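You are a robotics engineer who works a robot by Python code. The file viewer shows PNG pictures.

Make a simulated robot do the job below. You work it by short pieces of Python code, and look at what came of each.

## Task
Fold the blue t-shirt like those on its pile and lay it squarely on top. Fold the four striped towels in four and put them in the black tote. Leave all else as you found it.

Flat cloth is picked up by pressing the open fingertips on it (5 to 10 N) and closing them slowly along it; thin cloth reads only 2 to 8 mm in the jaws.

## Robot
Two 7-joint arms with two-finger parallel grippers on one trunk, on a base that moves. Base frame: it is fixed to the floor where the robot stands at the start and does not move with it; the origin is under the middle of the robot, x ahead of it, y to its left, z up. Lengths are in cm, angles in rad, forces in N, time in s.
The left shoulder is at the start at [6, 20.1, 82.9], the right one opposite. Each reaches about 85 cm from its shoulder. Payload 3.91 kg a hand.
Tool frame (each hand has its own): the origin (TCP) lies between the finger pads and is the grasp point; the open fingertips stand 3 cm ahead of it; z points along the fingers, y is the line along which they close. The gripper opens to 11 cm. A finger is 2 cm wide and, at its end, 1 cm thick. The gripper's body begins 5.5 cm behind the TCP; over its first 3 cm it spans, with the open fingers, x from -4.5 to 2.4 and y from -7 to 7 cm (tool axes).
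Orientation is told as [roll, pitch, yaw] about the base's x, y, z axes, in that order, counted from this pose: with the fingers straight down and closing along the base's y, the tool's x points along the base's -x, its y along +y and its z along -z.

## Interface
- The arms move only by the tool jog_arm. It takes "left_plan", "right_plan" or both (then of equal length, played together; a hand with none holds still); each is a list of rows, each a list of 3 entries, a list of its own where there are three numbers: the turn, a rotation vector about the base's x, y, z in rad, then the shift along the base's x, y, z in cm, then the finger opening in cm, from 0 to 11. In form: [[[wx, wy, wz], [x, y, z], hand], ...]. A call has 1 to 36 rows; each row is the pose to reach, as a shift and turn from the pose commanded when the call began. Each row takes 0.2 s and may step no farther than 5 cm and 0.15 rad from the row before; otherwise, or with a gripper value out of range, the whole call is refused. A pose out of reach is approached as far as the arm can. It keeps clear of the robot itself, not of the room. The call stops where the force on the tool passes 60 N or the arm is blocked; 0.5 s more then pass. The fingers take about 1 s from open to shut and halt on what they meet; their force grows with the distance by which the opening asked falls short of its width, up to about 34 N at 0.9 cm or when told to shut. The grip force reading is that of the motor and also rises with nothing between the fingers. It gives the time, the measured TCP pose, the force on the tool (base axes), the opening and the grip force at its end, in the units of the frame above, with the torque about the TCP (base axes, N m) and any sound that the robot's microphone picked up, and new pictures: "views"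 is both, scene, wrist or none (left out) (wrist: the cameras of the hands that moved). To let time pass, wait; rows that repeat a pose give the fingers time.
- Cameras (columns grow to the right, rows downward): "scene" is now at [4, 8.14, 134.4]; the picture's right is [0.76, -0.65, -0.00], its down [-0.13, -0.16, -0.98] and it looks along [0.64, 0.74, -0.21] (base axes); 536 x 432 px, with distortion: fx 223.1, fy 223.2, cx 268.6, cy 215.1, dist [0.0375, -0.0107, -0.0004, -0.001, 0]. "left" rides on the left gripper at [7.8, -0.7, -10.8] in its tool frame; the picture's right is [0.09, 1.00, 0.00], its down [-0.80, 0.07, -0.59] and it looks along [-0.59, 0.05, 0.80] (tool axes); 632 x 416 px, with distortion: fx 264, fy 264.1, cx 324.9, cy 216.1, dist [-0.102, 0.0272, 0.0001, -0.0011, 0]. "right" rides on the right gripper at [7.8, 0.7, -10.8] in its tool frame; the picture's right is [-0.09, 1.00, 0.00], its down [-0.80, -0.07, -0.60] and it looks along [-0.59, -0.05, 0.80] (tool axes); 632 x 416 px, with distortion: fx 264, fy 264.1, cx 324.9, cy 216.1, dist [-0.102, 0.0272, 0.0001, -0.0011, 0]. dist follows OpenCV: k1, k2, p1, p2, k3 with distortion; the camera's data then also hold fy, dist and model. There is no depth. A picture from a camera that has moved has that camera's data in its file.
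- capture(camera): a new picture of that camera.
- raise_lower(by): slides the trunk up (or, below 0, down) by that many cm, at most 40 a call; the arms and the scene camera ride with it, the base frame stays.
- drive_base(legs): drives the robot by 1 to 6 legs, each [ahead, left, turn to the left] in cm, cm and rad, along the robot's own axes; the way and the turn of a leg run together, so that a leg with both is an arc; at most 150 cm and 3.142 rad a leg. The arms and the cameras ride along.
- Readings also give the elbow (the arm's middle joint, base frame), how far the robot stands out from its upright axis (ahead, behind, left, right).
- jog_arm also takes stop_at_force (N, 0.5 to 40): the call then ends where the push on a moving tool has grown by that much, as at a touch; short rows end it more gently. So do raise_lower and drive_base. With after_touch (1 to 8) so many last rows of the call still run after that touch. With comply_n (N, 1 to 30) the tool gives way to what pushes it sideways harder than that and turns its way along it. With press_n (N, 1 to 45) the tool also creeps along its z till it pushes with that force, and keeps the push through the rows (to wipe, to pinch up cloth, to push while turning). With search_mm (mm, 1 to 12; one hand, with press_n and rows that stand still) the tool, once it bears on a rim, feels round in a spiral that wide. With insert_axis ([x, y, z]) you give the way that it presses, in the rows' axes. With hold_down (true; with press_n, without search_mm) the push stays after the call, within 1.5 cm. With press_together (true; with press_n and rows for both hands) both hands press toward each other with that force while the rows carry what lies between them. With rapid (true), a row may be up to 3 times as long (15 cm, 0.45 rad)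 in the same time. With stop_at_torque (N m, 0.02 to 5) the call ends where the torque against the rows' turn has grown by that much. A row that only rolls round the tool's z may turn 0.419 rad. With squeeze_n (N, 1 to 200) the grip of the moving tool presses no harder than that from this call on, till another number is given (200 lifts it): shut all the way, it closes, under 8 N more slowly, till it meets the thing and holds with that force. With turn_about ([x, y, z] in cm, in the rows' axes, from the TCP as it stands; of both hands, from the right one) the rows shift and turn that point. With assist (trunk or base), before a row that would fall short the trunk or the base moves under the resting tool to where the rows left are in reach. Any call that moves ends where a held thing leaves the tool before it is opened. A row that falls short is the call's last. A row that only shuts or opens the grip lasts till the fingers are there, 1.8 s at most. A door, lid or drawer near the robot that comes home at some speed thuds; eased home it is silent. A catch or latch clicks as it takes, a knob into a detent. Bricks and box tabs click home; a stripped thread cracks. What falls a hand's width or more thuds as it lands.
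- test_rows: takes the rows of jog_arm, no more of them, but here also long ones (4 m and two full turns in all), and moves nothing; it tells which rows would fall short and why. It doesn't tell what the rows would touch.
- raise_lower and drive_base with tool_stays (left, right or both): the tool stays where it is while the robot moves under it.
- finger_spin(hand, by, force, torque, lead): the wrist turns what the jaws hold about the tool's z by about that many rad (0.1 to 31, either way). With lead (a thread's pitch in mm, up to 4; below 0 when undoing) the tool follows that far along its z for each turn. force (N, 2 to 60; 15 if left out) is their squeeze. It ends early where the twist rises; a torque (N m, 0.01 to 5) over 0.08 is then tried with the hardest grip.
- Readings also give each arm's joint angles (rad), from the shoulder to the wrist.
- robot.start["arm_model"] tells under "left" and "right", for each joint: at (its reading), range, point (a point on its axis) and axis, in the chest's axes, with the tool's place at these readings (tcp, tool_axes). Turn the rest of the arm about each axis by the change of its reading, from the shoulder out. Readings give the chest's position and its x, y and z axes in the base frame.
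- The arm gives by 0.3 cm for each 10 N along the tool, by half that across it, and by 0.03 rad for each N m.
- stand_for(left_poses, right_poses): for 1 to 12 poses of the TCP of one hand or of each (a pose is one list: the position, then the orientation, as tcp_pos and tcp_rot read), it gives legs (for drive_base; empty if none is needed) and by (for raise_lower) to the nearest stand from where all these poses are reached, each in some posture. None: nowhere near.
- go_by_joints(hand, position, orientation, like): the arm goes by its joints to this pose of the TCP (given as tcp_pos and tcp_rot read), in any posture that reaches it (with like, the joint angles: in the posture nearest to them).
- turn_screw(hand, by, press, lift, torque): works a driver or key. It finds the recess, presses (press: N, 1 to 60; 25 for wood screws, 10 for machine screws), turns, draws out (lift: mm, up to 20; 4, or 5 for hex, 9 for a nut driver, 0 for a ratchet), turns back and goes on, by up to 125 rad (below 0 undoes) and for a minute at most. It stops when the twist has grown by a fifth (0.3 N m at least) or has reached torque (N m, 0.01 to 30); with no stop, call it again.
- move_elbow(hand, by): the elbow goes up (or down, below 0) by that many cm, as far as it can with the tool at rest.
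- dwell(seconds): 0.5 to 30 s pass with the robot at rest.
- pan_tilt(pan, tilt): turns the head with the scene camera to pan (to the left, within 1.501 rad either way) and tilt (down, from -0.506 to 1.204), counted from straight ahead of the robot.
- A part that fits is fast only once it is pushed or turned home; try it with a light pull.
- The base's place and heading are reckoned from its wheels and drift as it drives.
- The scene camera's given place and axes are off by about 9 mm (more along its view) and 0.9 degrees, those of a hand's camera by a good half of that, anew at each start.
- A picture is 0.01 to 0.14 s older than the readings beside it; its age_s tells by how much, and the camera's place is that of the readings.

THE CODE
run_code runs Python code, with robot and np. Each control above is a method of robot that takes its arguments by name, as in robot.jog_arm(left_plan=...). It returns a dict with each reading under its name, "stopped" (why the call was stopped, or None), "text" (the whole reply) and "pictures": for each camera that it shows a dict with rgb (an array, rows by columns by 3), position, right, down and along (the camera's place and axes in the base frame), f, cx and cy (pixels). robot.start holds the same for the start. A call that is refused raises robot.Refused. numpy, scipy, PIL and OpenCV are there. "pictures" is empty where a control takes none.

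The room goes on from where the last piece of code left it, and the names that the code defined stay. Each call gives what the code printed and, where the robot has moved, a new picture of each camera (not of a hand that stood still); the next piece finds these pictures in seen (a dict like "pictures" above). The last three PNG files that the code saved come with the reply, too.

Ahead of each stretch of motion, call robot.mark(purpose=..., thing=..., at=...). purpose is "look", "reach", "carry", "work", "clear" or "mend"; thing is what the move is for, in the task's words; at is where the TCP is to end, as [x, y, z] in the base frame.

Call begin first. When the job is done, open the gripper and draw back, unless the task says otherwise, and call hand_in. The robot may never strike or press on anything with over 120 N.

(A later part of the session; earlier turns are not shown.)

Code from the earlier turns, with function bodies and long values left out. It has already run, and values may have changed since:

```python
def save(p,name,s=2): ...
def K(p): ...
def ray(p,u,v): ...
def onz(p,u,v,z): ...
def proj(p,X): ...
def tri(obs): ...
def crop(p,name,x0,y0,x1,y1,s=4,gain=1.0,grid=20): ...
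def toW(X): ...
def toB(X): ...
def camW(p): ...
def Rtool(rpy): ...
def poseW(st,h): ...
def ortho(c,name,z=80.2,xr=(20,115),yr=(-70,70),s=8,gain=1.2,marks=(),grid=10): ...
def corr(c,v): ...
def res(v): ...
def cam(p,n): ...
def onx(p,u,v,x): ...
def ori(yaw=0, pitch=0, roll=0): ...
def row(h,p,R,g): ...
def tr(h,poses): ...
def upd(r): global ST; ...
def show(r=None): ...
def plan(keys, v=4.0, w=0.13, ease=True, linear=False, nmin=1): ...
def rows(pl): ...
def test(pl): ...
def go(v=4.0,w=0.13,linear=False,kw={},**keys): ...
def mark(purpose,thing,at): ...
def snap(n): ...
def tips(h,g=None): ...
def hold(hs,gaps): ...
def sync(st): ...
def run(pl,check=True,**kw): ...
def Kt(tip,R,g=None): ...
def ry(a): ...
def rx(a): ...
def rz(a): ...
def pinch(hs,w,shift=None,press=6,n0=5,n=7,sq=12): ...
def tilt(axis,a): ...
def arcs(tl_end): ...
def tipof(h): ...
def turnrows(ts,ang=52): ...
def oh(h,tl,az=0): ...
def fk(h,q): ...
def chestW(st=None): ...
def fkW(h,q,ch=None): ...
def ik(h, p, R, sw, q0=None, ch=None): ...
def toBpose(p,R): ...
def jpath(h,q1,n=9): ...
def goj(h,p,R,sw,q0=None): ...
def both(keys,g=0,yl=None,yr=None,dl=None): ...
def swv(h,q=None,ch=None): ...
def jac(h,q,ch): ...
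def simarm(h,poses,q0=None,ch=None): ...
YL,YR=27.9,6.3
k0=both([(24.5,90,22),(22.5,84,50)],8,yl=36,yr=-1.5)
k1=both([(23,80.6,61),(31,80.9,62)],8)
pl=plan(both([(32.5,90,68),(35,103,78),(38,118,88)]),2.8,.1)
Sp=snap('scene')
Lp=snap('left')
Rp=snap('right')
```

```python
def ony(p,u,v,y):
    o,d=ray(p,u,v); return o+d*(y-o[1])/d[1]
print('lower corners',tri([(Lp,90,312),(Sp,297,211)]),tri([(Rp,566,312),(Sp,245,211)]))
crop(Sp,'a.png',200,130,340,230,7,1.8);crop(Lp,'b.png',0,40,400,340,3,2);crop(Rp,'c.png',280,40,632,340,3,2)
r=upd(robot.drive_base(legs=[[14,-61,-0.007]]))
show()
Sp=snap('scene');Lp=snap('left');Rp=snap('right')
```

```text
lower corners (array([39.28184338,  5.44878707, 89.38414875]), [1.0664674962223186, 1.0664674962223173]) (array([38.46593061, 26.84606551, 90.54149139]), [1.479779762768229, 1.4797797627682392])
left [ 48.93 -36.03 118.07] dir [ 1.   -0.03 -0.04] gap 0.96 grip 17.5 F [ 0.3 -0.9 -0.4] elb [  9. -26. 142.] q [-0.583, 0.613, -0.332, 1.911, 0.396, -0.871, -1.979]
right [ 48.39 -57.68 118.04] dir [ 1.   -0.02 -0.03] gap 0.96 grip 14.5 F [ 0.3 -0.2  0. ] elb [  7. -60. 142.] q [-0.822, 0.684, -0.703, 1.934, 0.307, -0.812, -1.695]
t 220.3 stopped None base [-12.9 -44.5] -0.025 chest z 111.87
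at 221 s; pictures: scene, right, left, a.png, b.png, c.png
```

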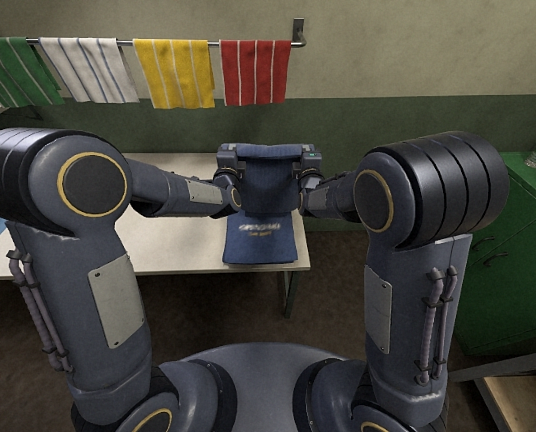

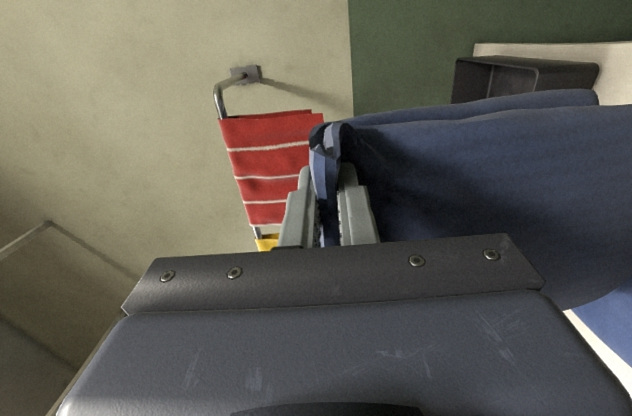

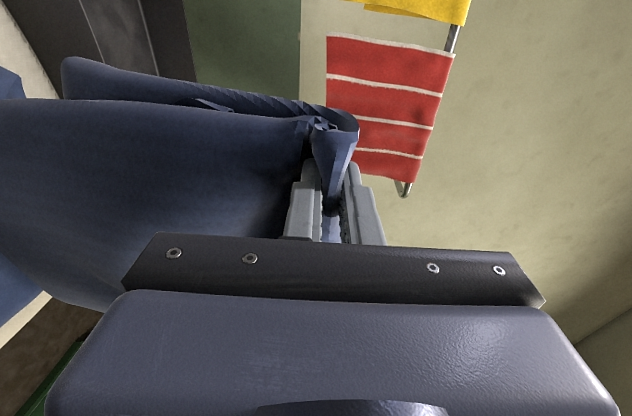

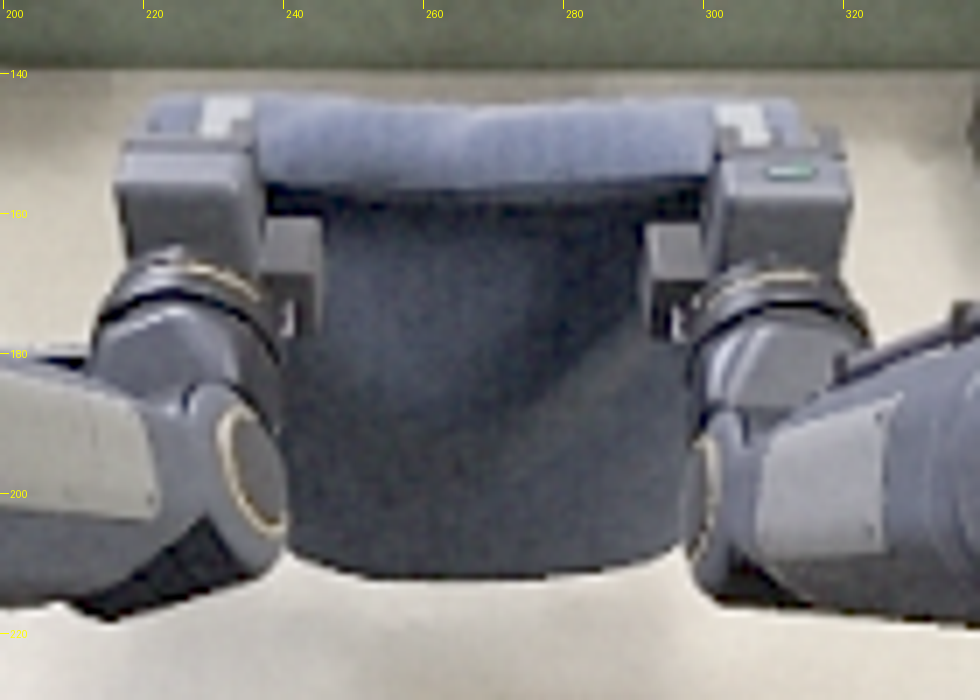

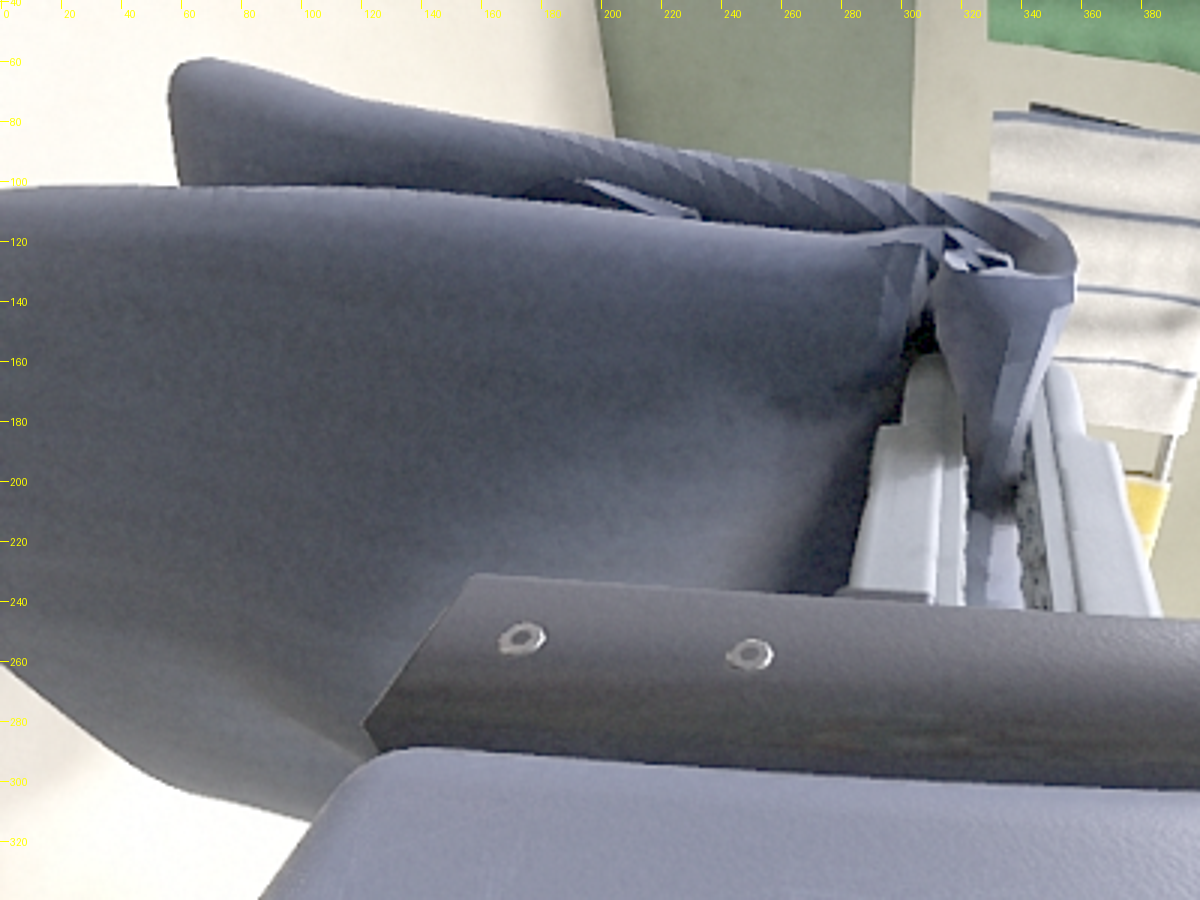

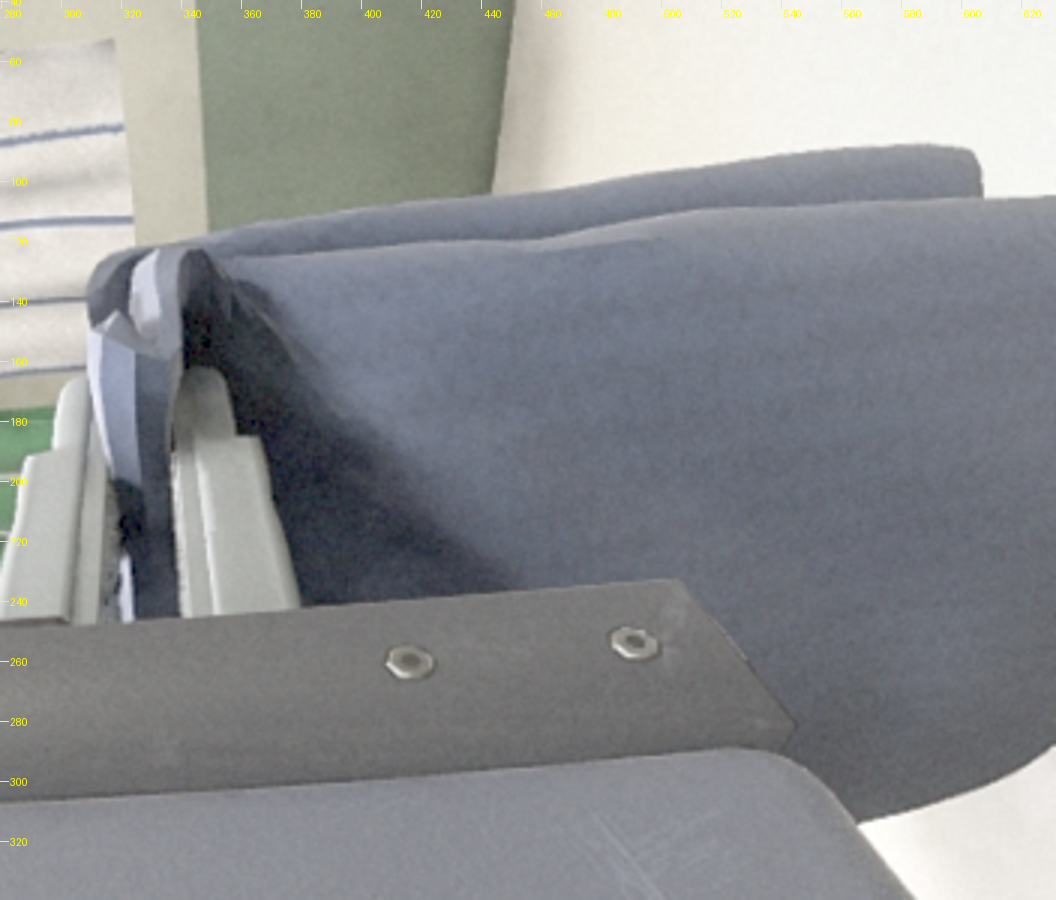

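```python
_=ortho(Sp,'a.png',82.5,(22,80),(-75,-10),16,grid=5)
_=ortho(Sp,'b.png',80,(20,115),(-75,65),8)
print('table',[onz(Sp,*q,80).round(1) for q in[(310,266),(160,271),(15,275)]])
for y in(-33.5,-32):print('upper L',ony(Lp,60,62,y))
for y in(-60,-59):print('upper R',ony(Rp,598,95,y))
print(Lp['position'],Rp['position'])
crop(Sp,'c.png',200,200,330,285,8,1.3)
```

```text
table [array([ 32. , -62.2,  80. ]), array([30.9, -7.1, 80. ]), array([30.4, 42.4, 80. ])]
upper L [ 65.58249553 -33.5         90.21313999]
upper L [ 57.35747855 -32.          98.4306048 ]
upper R [ 58.09120379 -60.          95.4050724 ]
upper R [ 62.2780117  -59.          90.94622069]
[ 38.11411729 -28.49057966 117.65629691] [ 37.0385981  -65.02831898 117.82560111]
at 221 s; pictures: a.png, b.png, c.png
```

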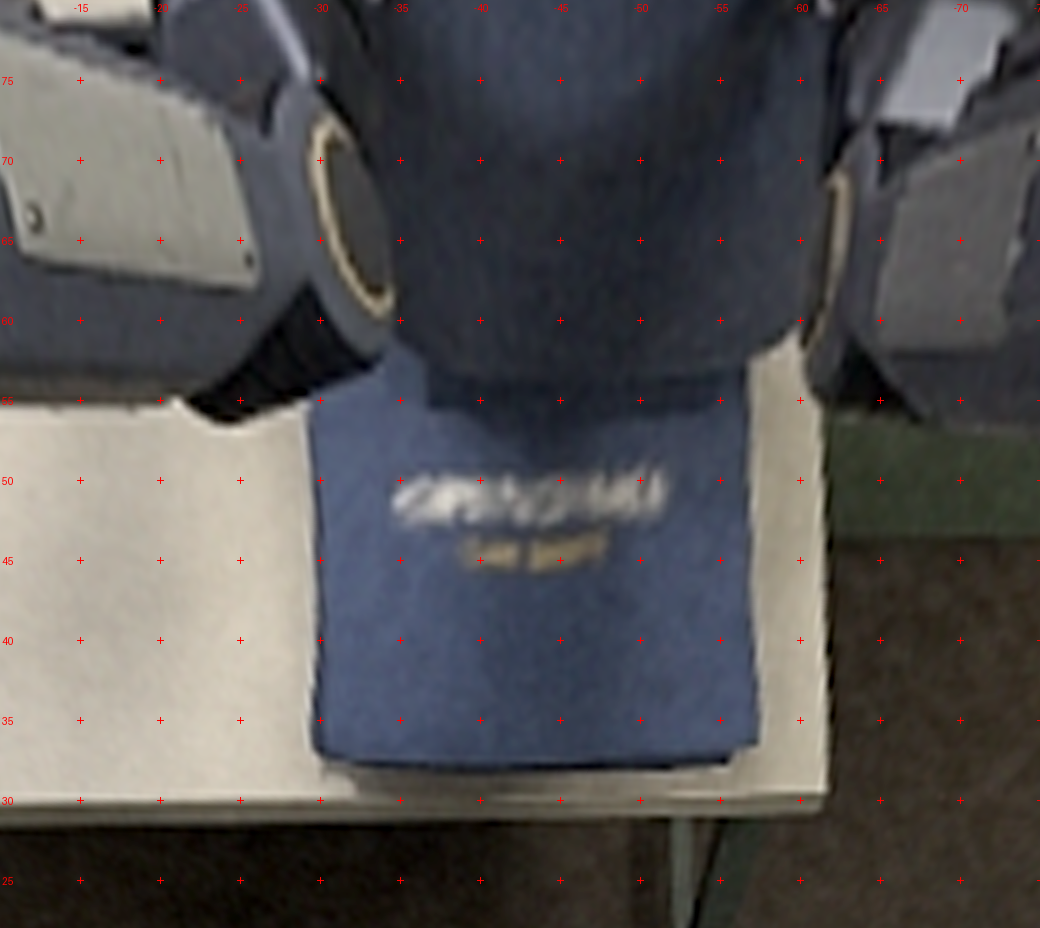

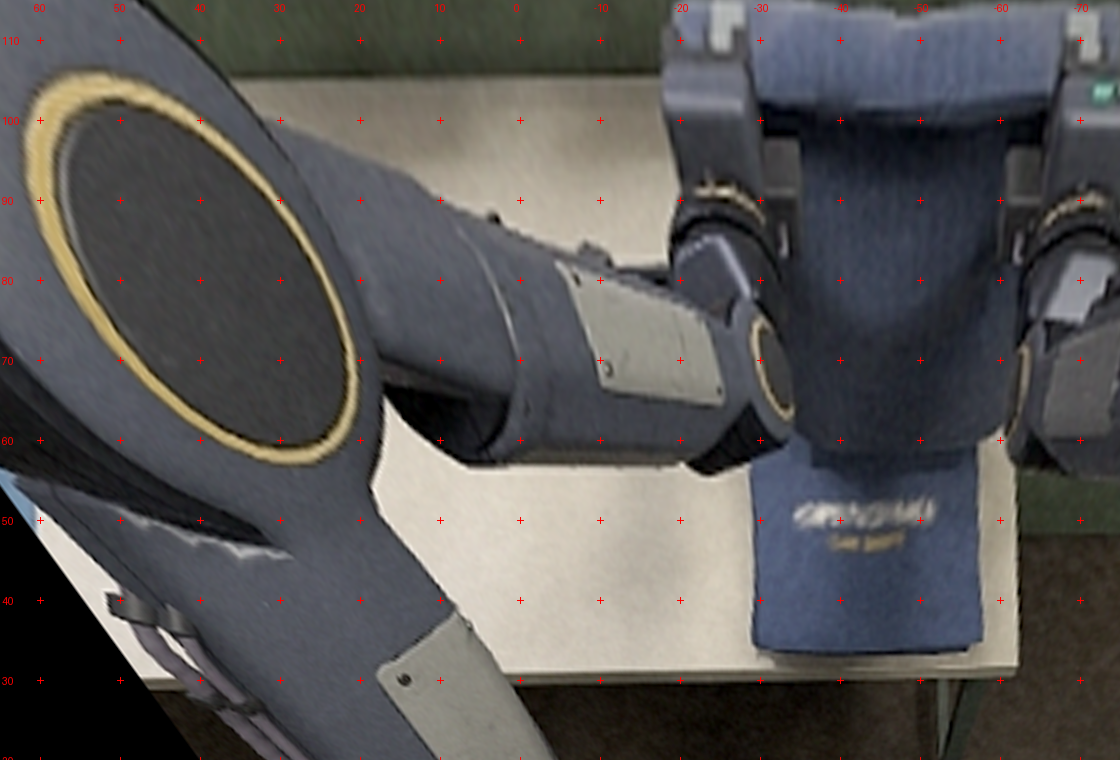

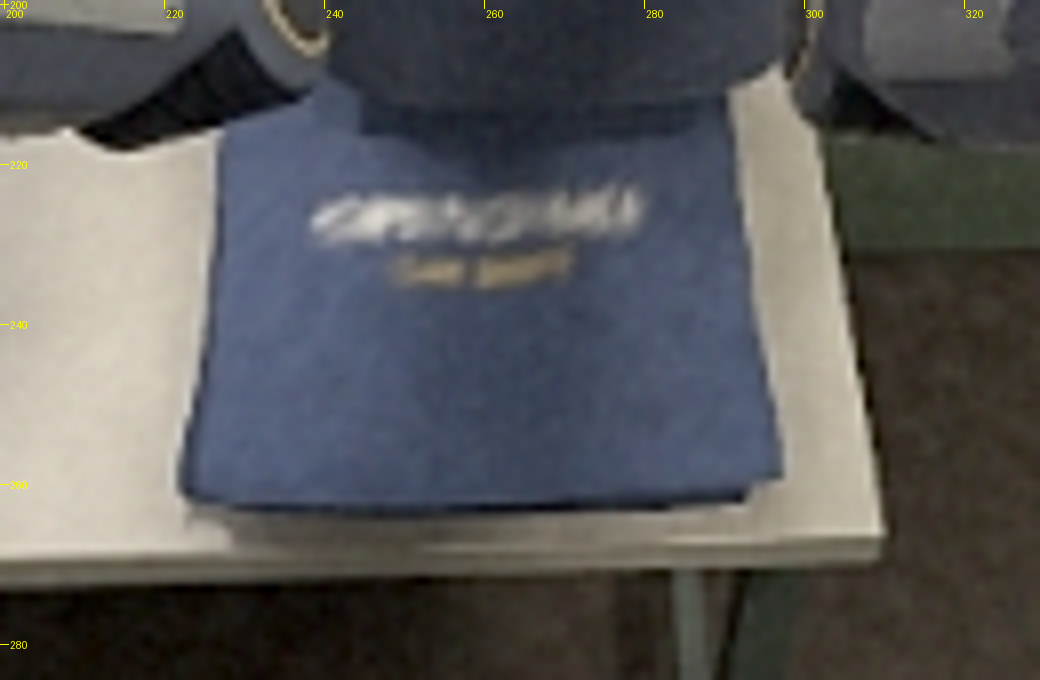

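```python
print(proj(Sp,[tipof('left')+[0,0,1.5],tipof('right')+[0,0,1.5]]))
YL,YR,DL=-32.7,-54.4,0
r=go(**both([(62,118,88),(67,114.5,88),(66.3,111.3,88),(62,109.8,87),(55,105.3,85)]),v=2.0,w=0.1)
show()
Sp=snap('scene');Lp=snap('left');Rp=snap('right')
crop(Sp,'a.png',190,130,340,280,7,1.6);crop(Lp,'b.png',0,0,400,340,3,1.7);crop(Rp,'c.png',280,0,632,340,3,1.7)
```

```text
[[232.64170673 142.22874169]
 [305.86588252 143.140546  ]]
left [ 52.04 -32.81 105.6 ] dir [ 1.   -0.   -0.09] gap 0.96 grip 18.0 F [ 0.4 -0.9 -0.5] elb [ 18. -27. 135.] q [-0.377, 0.902, -0.309, 1.838, 0.234, -1.031, -1.784]
right [ 52.   -54.4  105.52] dir [ 1.    0.   -0.08] gap 0.96 grip 14.9 F [ 0.5 -0.6  0.1] elb [ 15. -54. 134.] q [-0.667, 1.04, -0.592, 1.787, 0.321, -0.955, -1.566]
t 226.5 stopped None base [-12.9 -44.5] -0.025 chest z 111.83
at 227 s; pictures: scene, right, left, a.png, b.png, c.png
```

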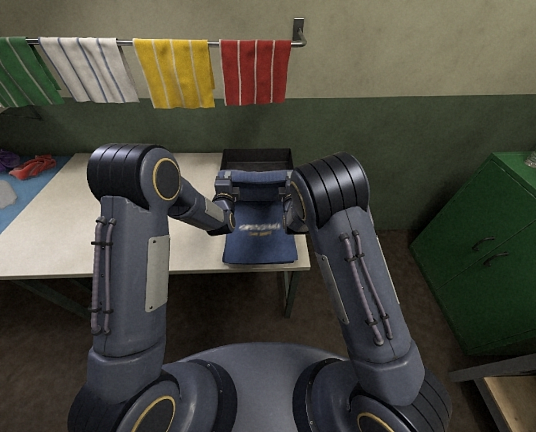

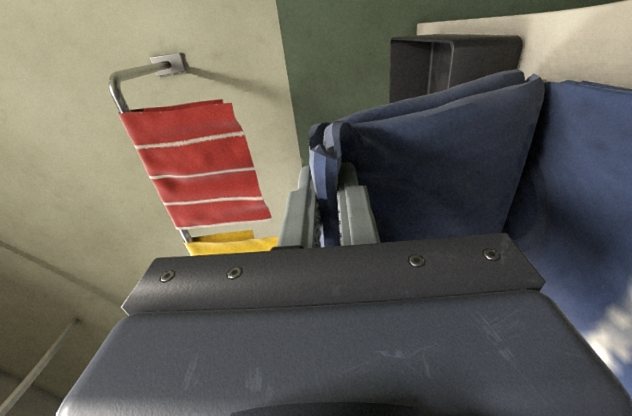

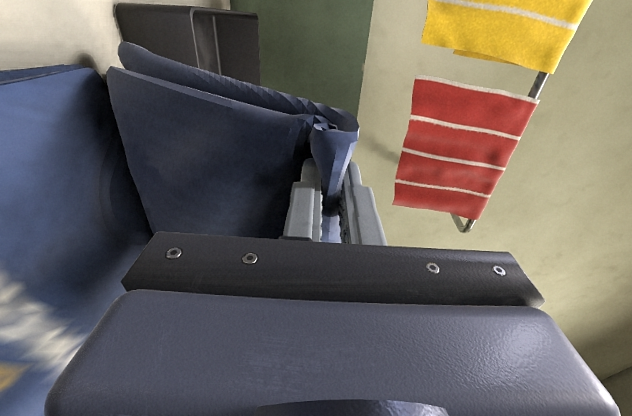

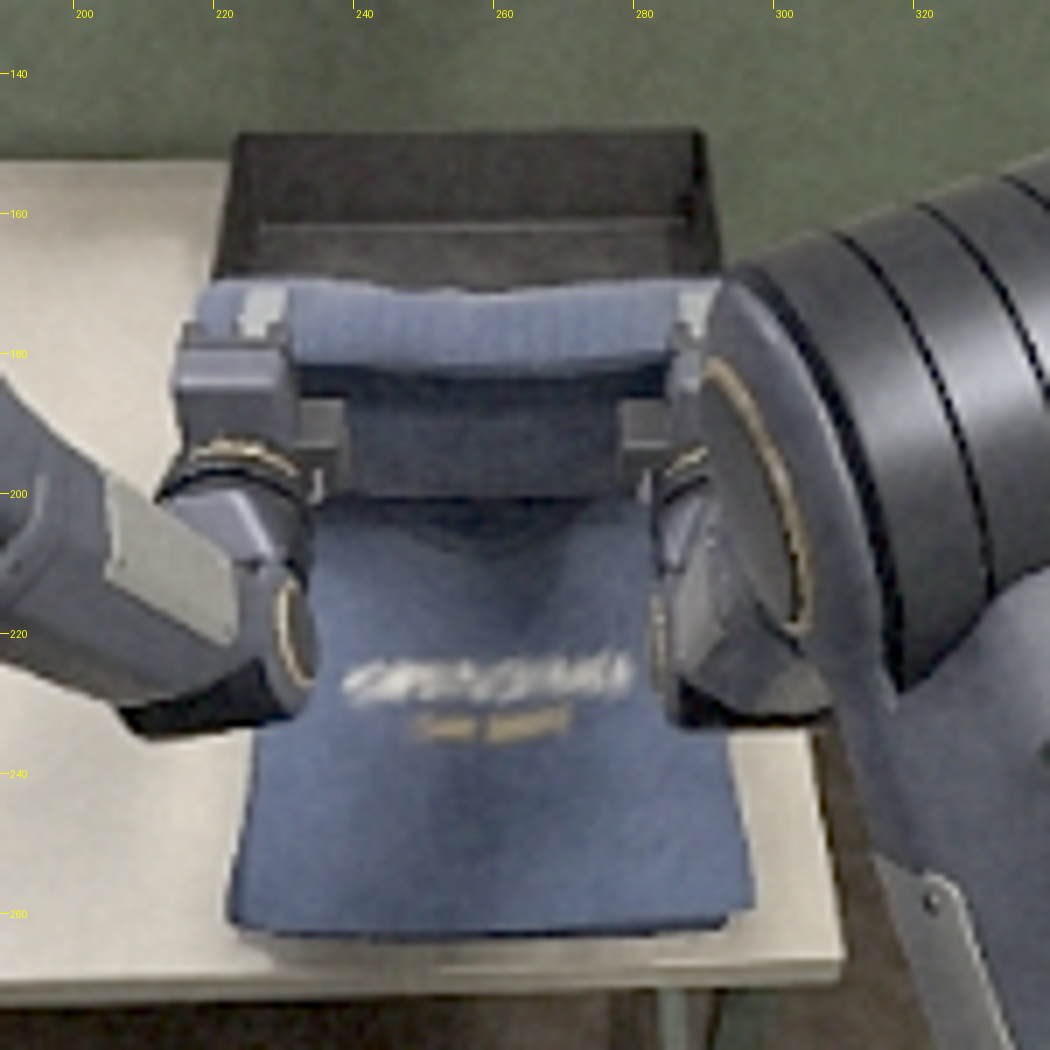

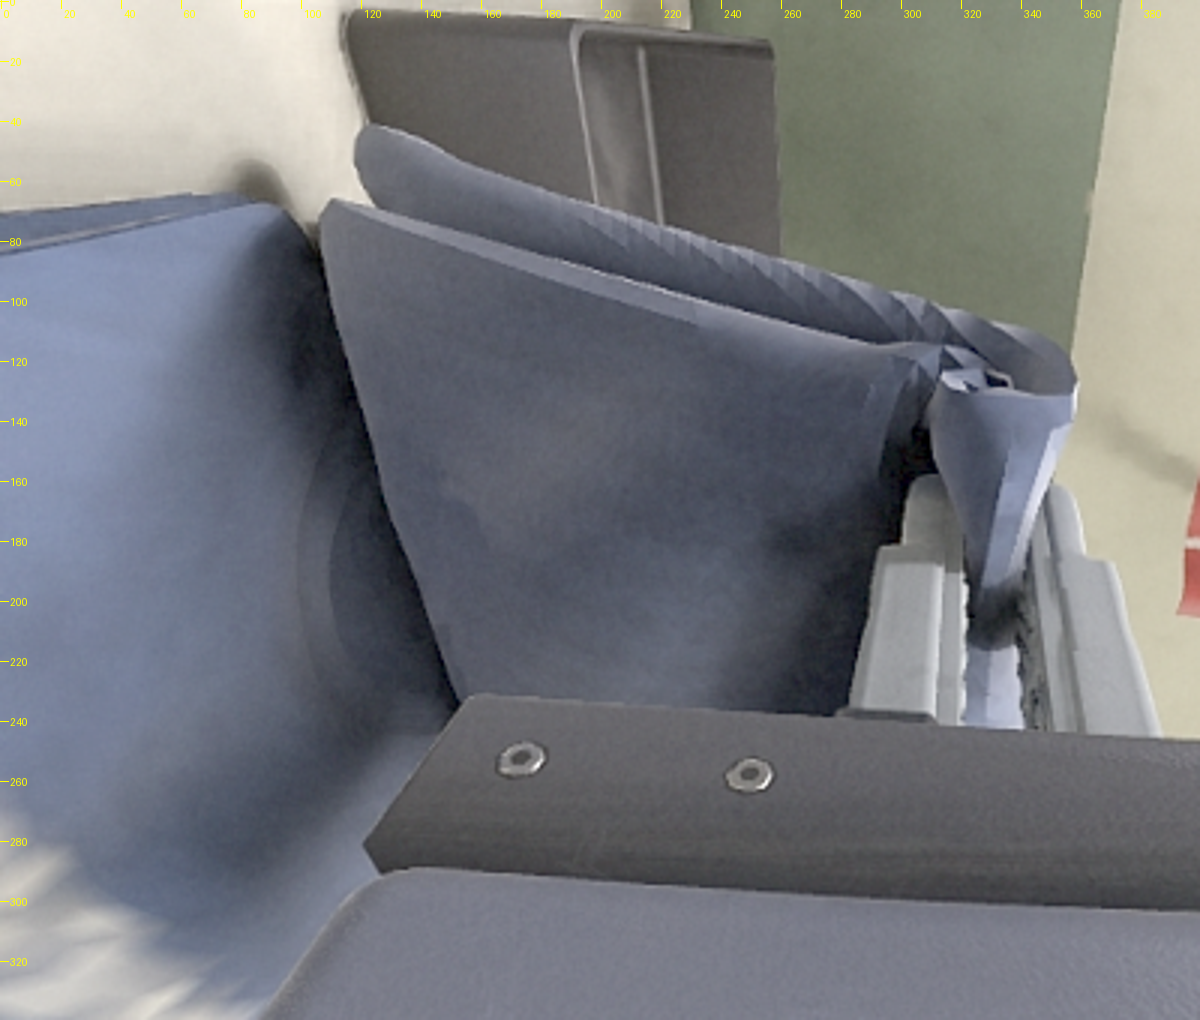

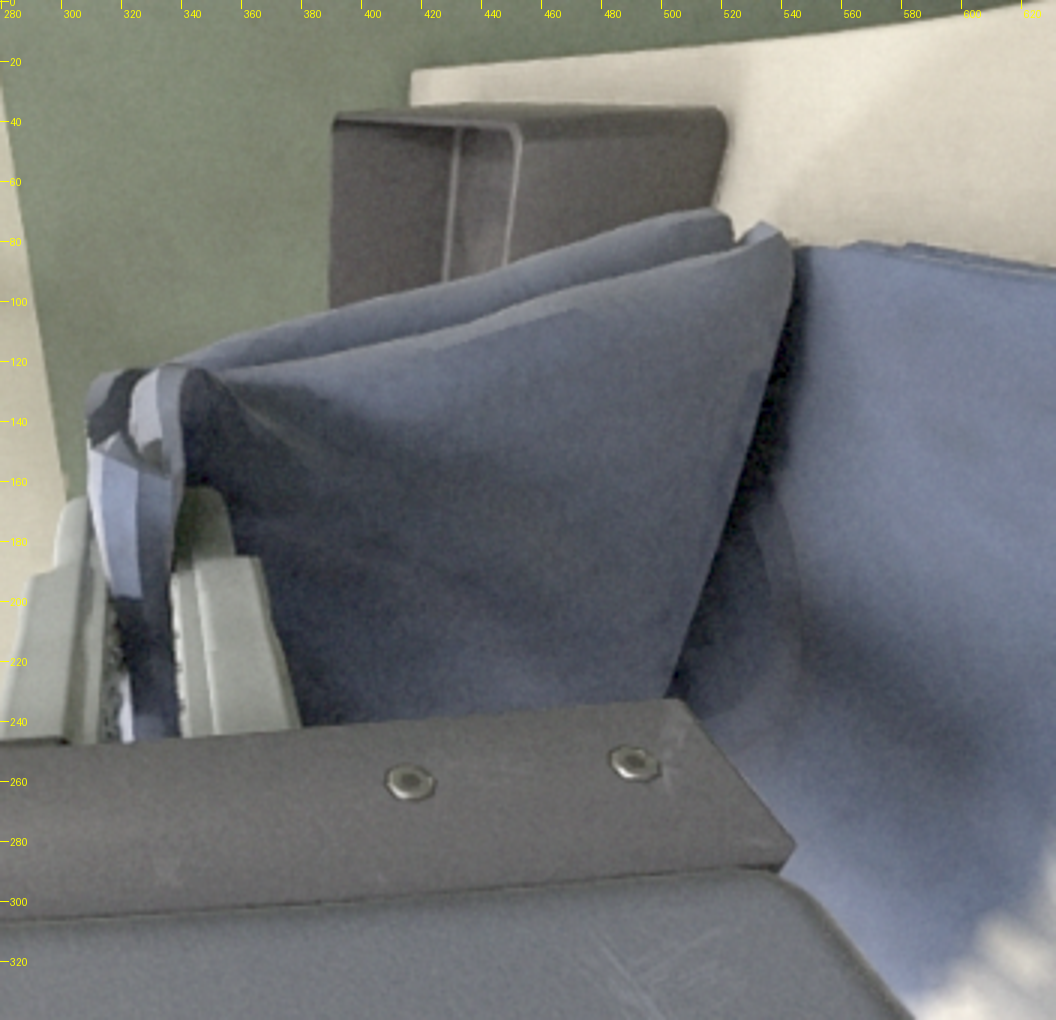

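```python
r=go(**both([(47,98.3,82),(41.3,91.5,77),(37.4,85.8,72)]),v=1.8,w=0.1)
show()
Sp=snap('scene');Lp=snap('left');Rp=snap('right')
_=ortho(Sp,'a.png',84.5,(22,80),(-75,-10),16,grid=5);crop(Lp,'b.png',100,0,500,300,3,1.7);crop(Rp,'c.png',160,0,560,300,3,1.7)
```

```text
left [ 34.58 -32.69  86.74] dir [ 0.95  0.01 -0.31] gap 0.96 grip 18.2 F [ 0.5 -0.7  0.1] elb [ 24. -31. 123.] q [-0.291, 1.325, -0.222, 2.187, 0.283, -1.564, -1.618]
right [ 34.55 -54.43  86.78] dir [ 0.95 -0.   -0.31] gap 0.96 grip 14.8 F [ 0.8 -0.1  0.3] elb [ 19. -49. 124.] q [-0.639, 1.415, -0.4, 2.143, 0.456, -1.4, -1.381]
t 230.2 stopped None base [-12.9 -44.5] -0.025 chest z 111.88
at 230 s; pictures: scene, right, left, a.png, b.png, c.png
```

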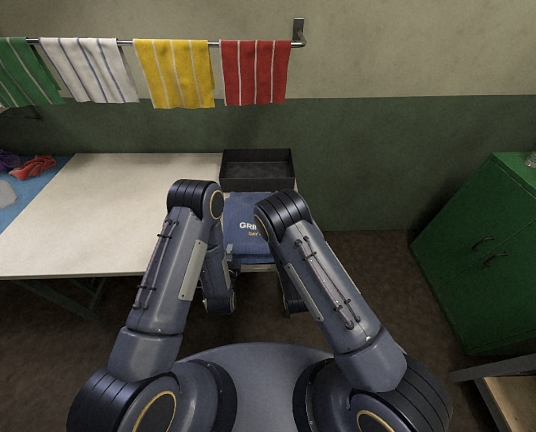

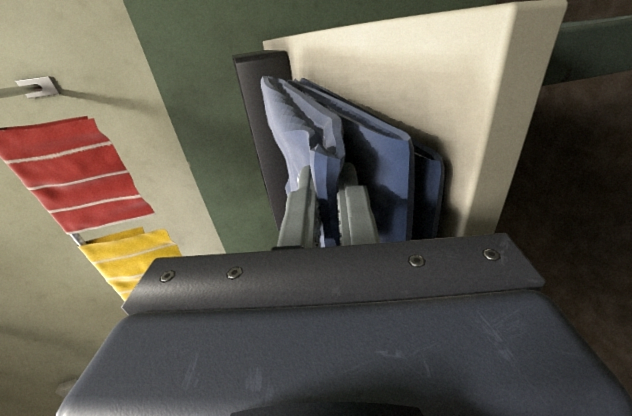

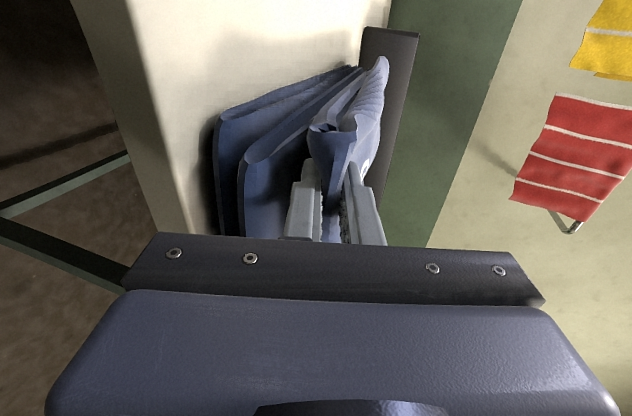

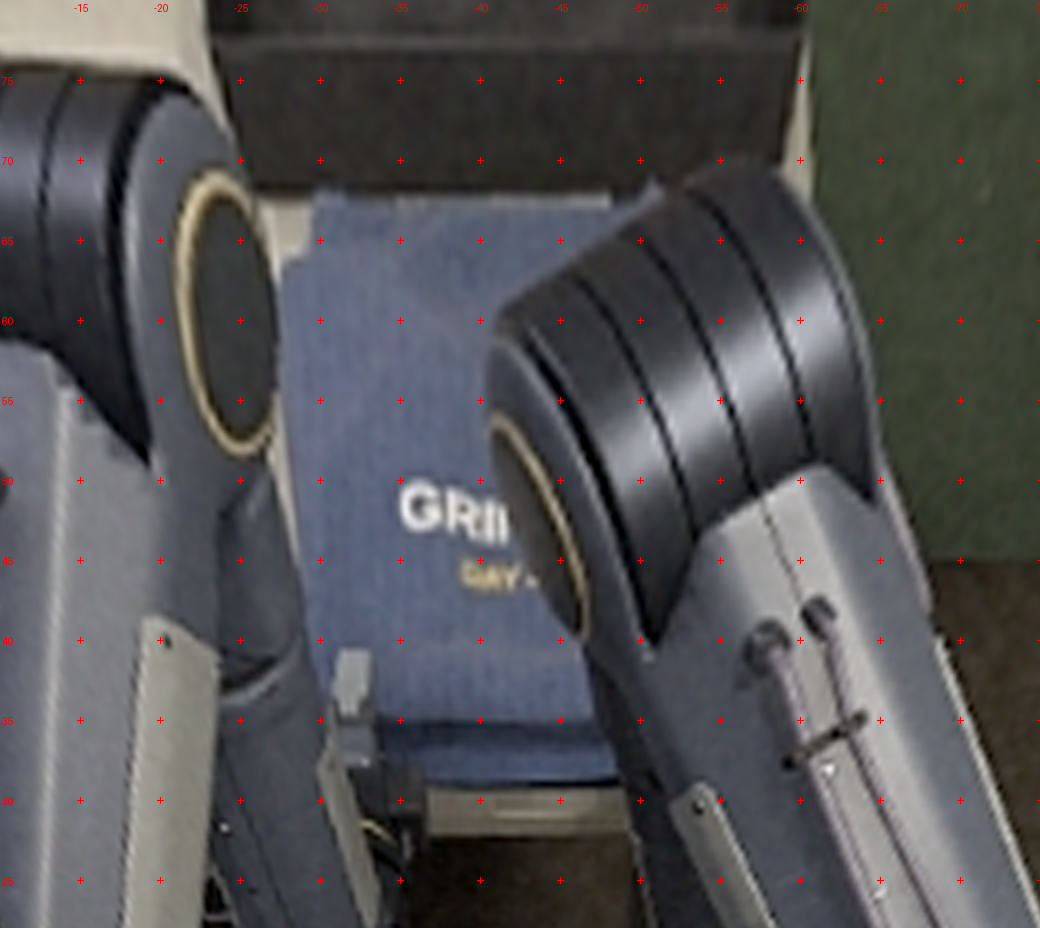

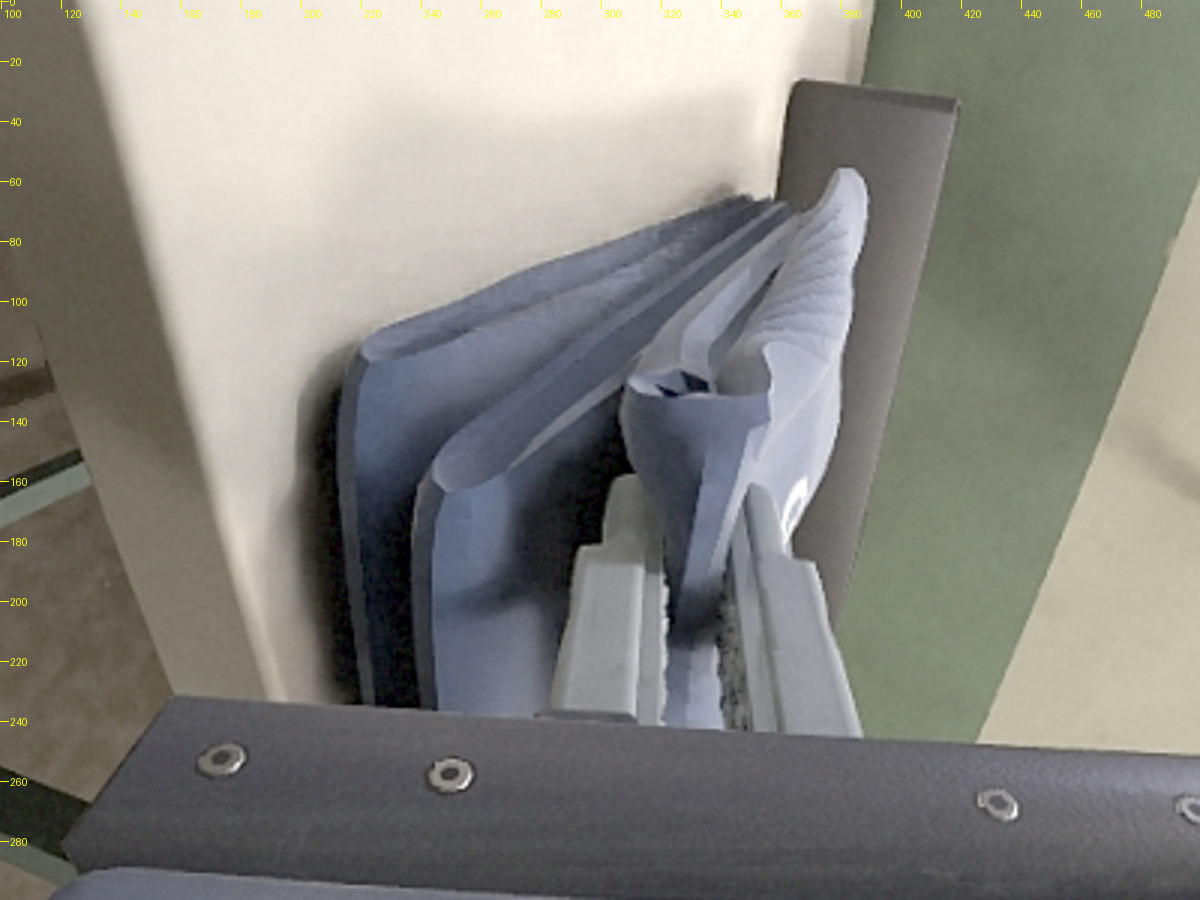

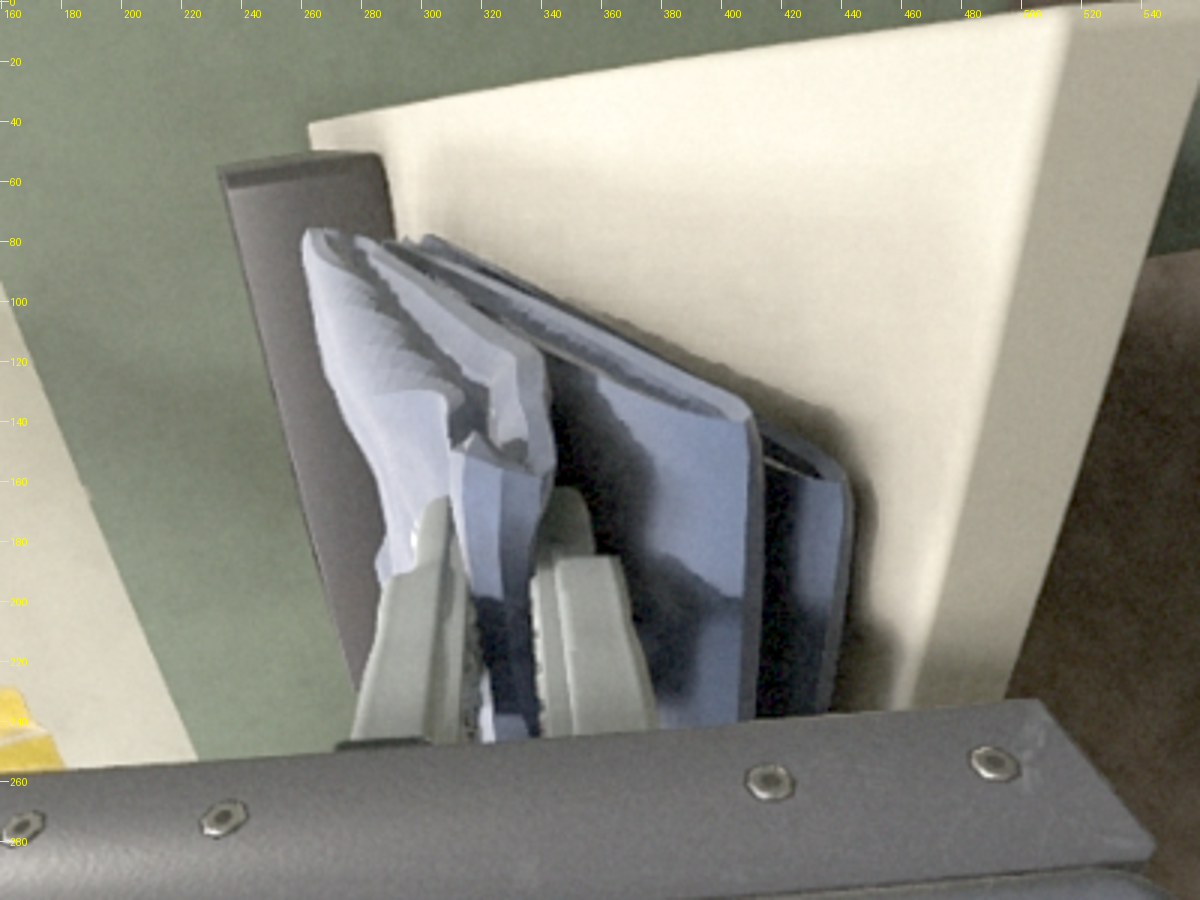

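```python
YL,YR=-33.2,-54.9
r=go(**both([(36.4,85.2,74)]),v=1.0)
mark('clear','blue t-shirt on its pile',[24,-44,90])
k0=both([(36.2,85.6,74)],3);k1=both([(31,85.4,74),(27.5,87,70)],3.5)
pl=plan({h:k0[h] for h in k0},1.0,nmin=3);r=run(pl,squeeze_n=200)
r=go(**k1,v=2.2)
show()
Sp=snap('scene');Lp=snap('left');Rp=snap('right')
crop(Lp,'b.png',100,0,500,300,3,1.7);crop(Rp,'c.png',160,0,560,300,3,1.7)
```

```text
NOT RUN: left hand would fall short: row 3, 4, 5, 6 (row 3: the arm would meet the robot's body; short by 0.5 cm and 0.0 rad; the last pose is in reach with the trunk moved by -5.0 cm; with assist the robot looks for a place from which the rows are in reach)
right hand would fall short: row 4, 5, 6 (row 4: the arm would meet the robot's body; short by 2.1 cm and 0.035 rad; the last pose is in reach with the trunk moved by -5.0 cm; with assist the robot looks for a place from which the rows are in reach)
Traceback (most recent call last):
  File "code73", line 7, in <module>
    r=go(**k1,v=2.2)
  File "code12", line 51, in go
    def go(v=4.0,w=0.13,linear=False,kw={},**keys): return run(plan(keys,v,w,linear=linear),**kw)
                                                           ~~~^^^^^^^^^^^^^^^^^^^^^^^^^^^^^^^^^^^
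  File "code15", line 10, in run
    if 'every row is in reach' not in t: print('NOT RUN:',t); raise RuntimeError(t)
                                                              ^^^^^^^^^^^^^^^^^^^^^
RuntimeError: left hand would fall short: row 3, 4, 5, 6 (row 3: the arm would meet the robot's body; short by 0.5 cm and 0.0 rad; the last pose is in reach with the trunk moved by -5.0 cm; with assist the robot looks for a place from which the rows are in reach)
right hand would fall short: row 4, 5, 6 (row 4: the arm would meet the robot's body; short by 2.1 cm and 0.035 rad; the last pose is in reach with the trunk moved by -5.0 cm; with assist the robot looks for a place from which the rows are in reach)
at 232 s; pictures: scene, right, left
```

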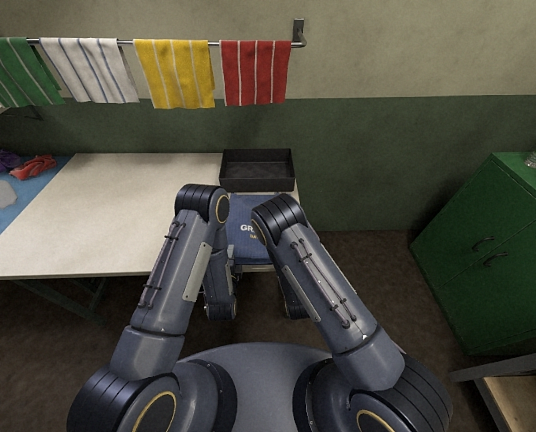

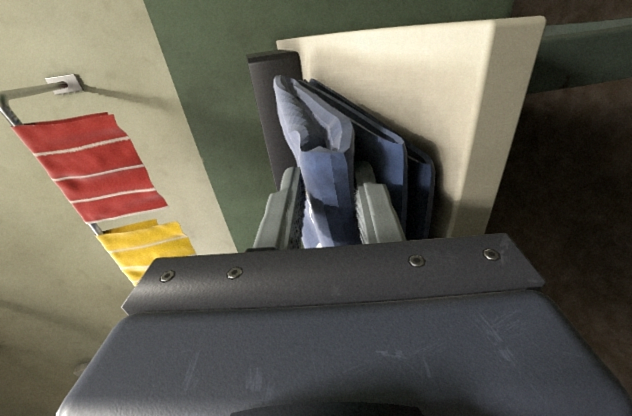

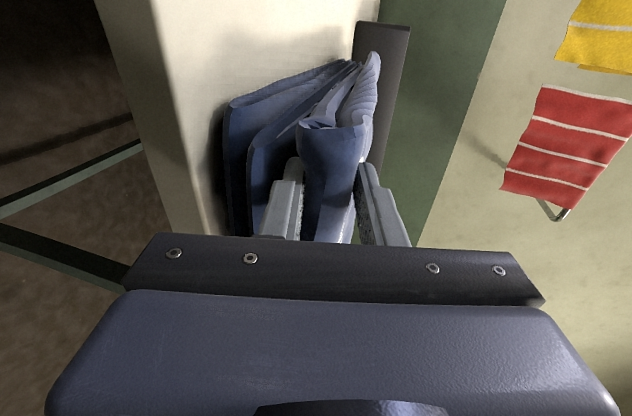

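```python
r=run(plan(both([(36.2,86.6,74)],5.2),1.0,nmin=3))
r=upd(robot.drive_base(legs=[[-9,0,0]]))
show()
Sp=snap('scene');Lp=snap('left');Rp=snap('right')
crop(Lp,'b.png',100,0,500,300,3,1.7);crop(Rp,'c.png',160,0,560,300,3,1.7)
```

```text
left [ 24.49 -33.04  87.18] dir [ 0.96  0.   -0.28] gap 5.25 grip 0.1 F [ 0.2 -0.4 -0.1] elb [ 15. -32. 122.] q [-0.311, 1.351, -0.208, 2.217, 0.309, -1.642, -1.606]
right [ 24.33 -54.76  87.15] dir [ 0.96  0.   -0.29] gap 5.19 grip 0.2 F [ 0.7 -0.8  3.9] elb [ 10. -48. 123.] q [-0.644, 1.435, -0.396, 2.189, 0.466, -1.477, -1.351]
t 234.7 stopped None base [-22.1 -44.7] -0.02 chest z 111.87
at 235 s; pictures: scene, right, left, b.png, c.png
```

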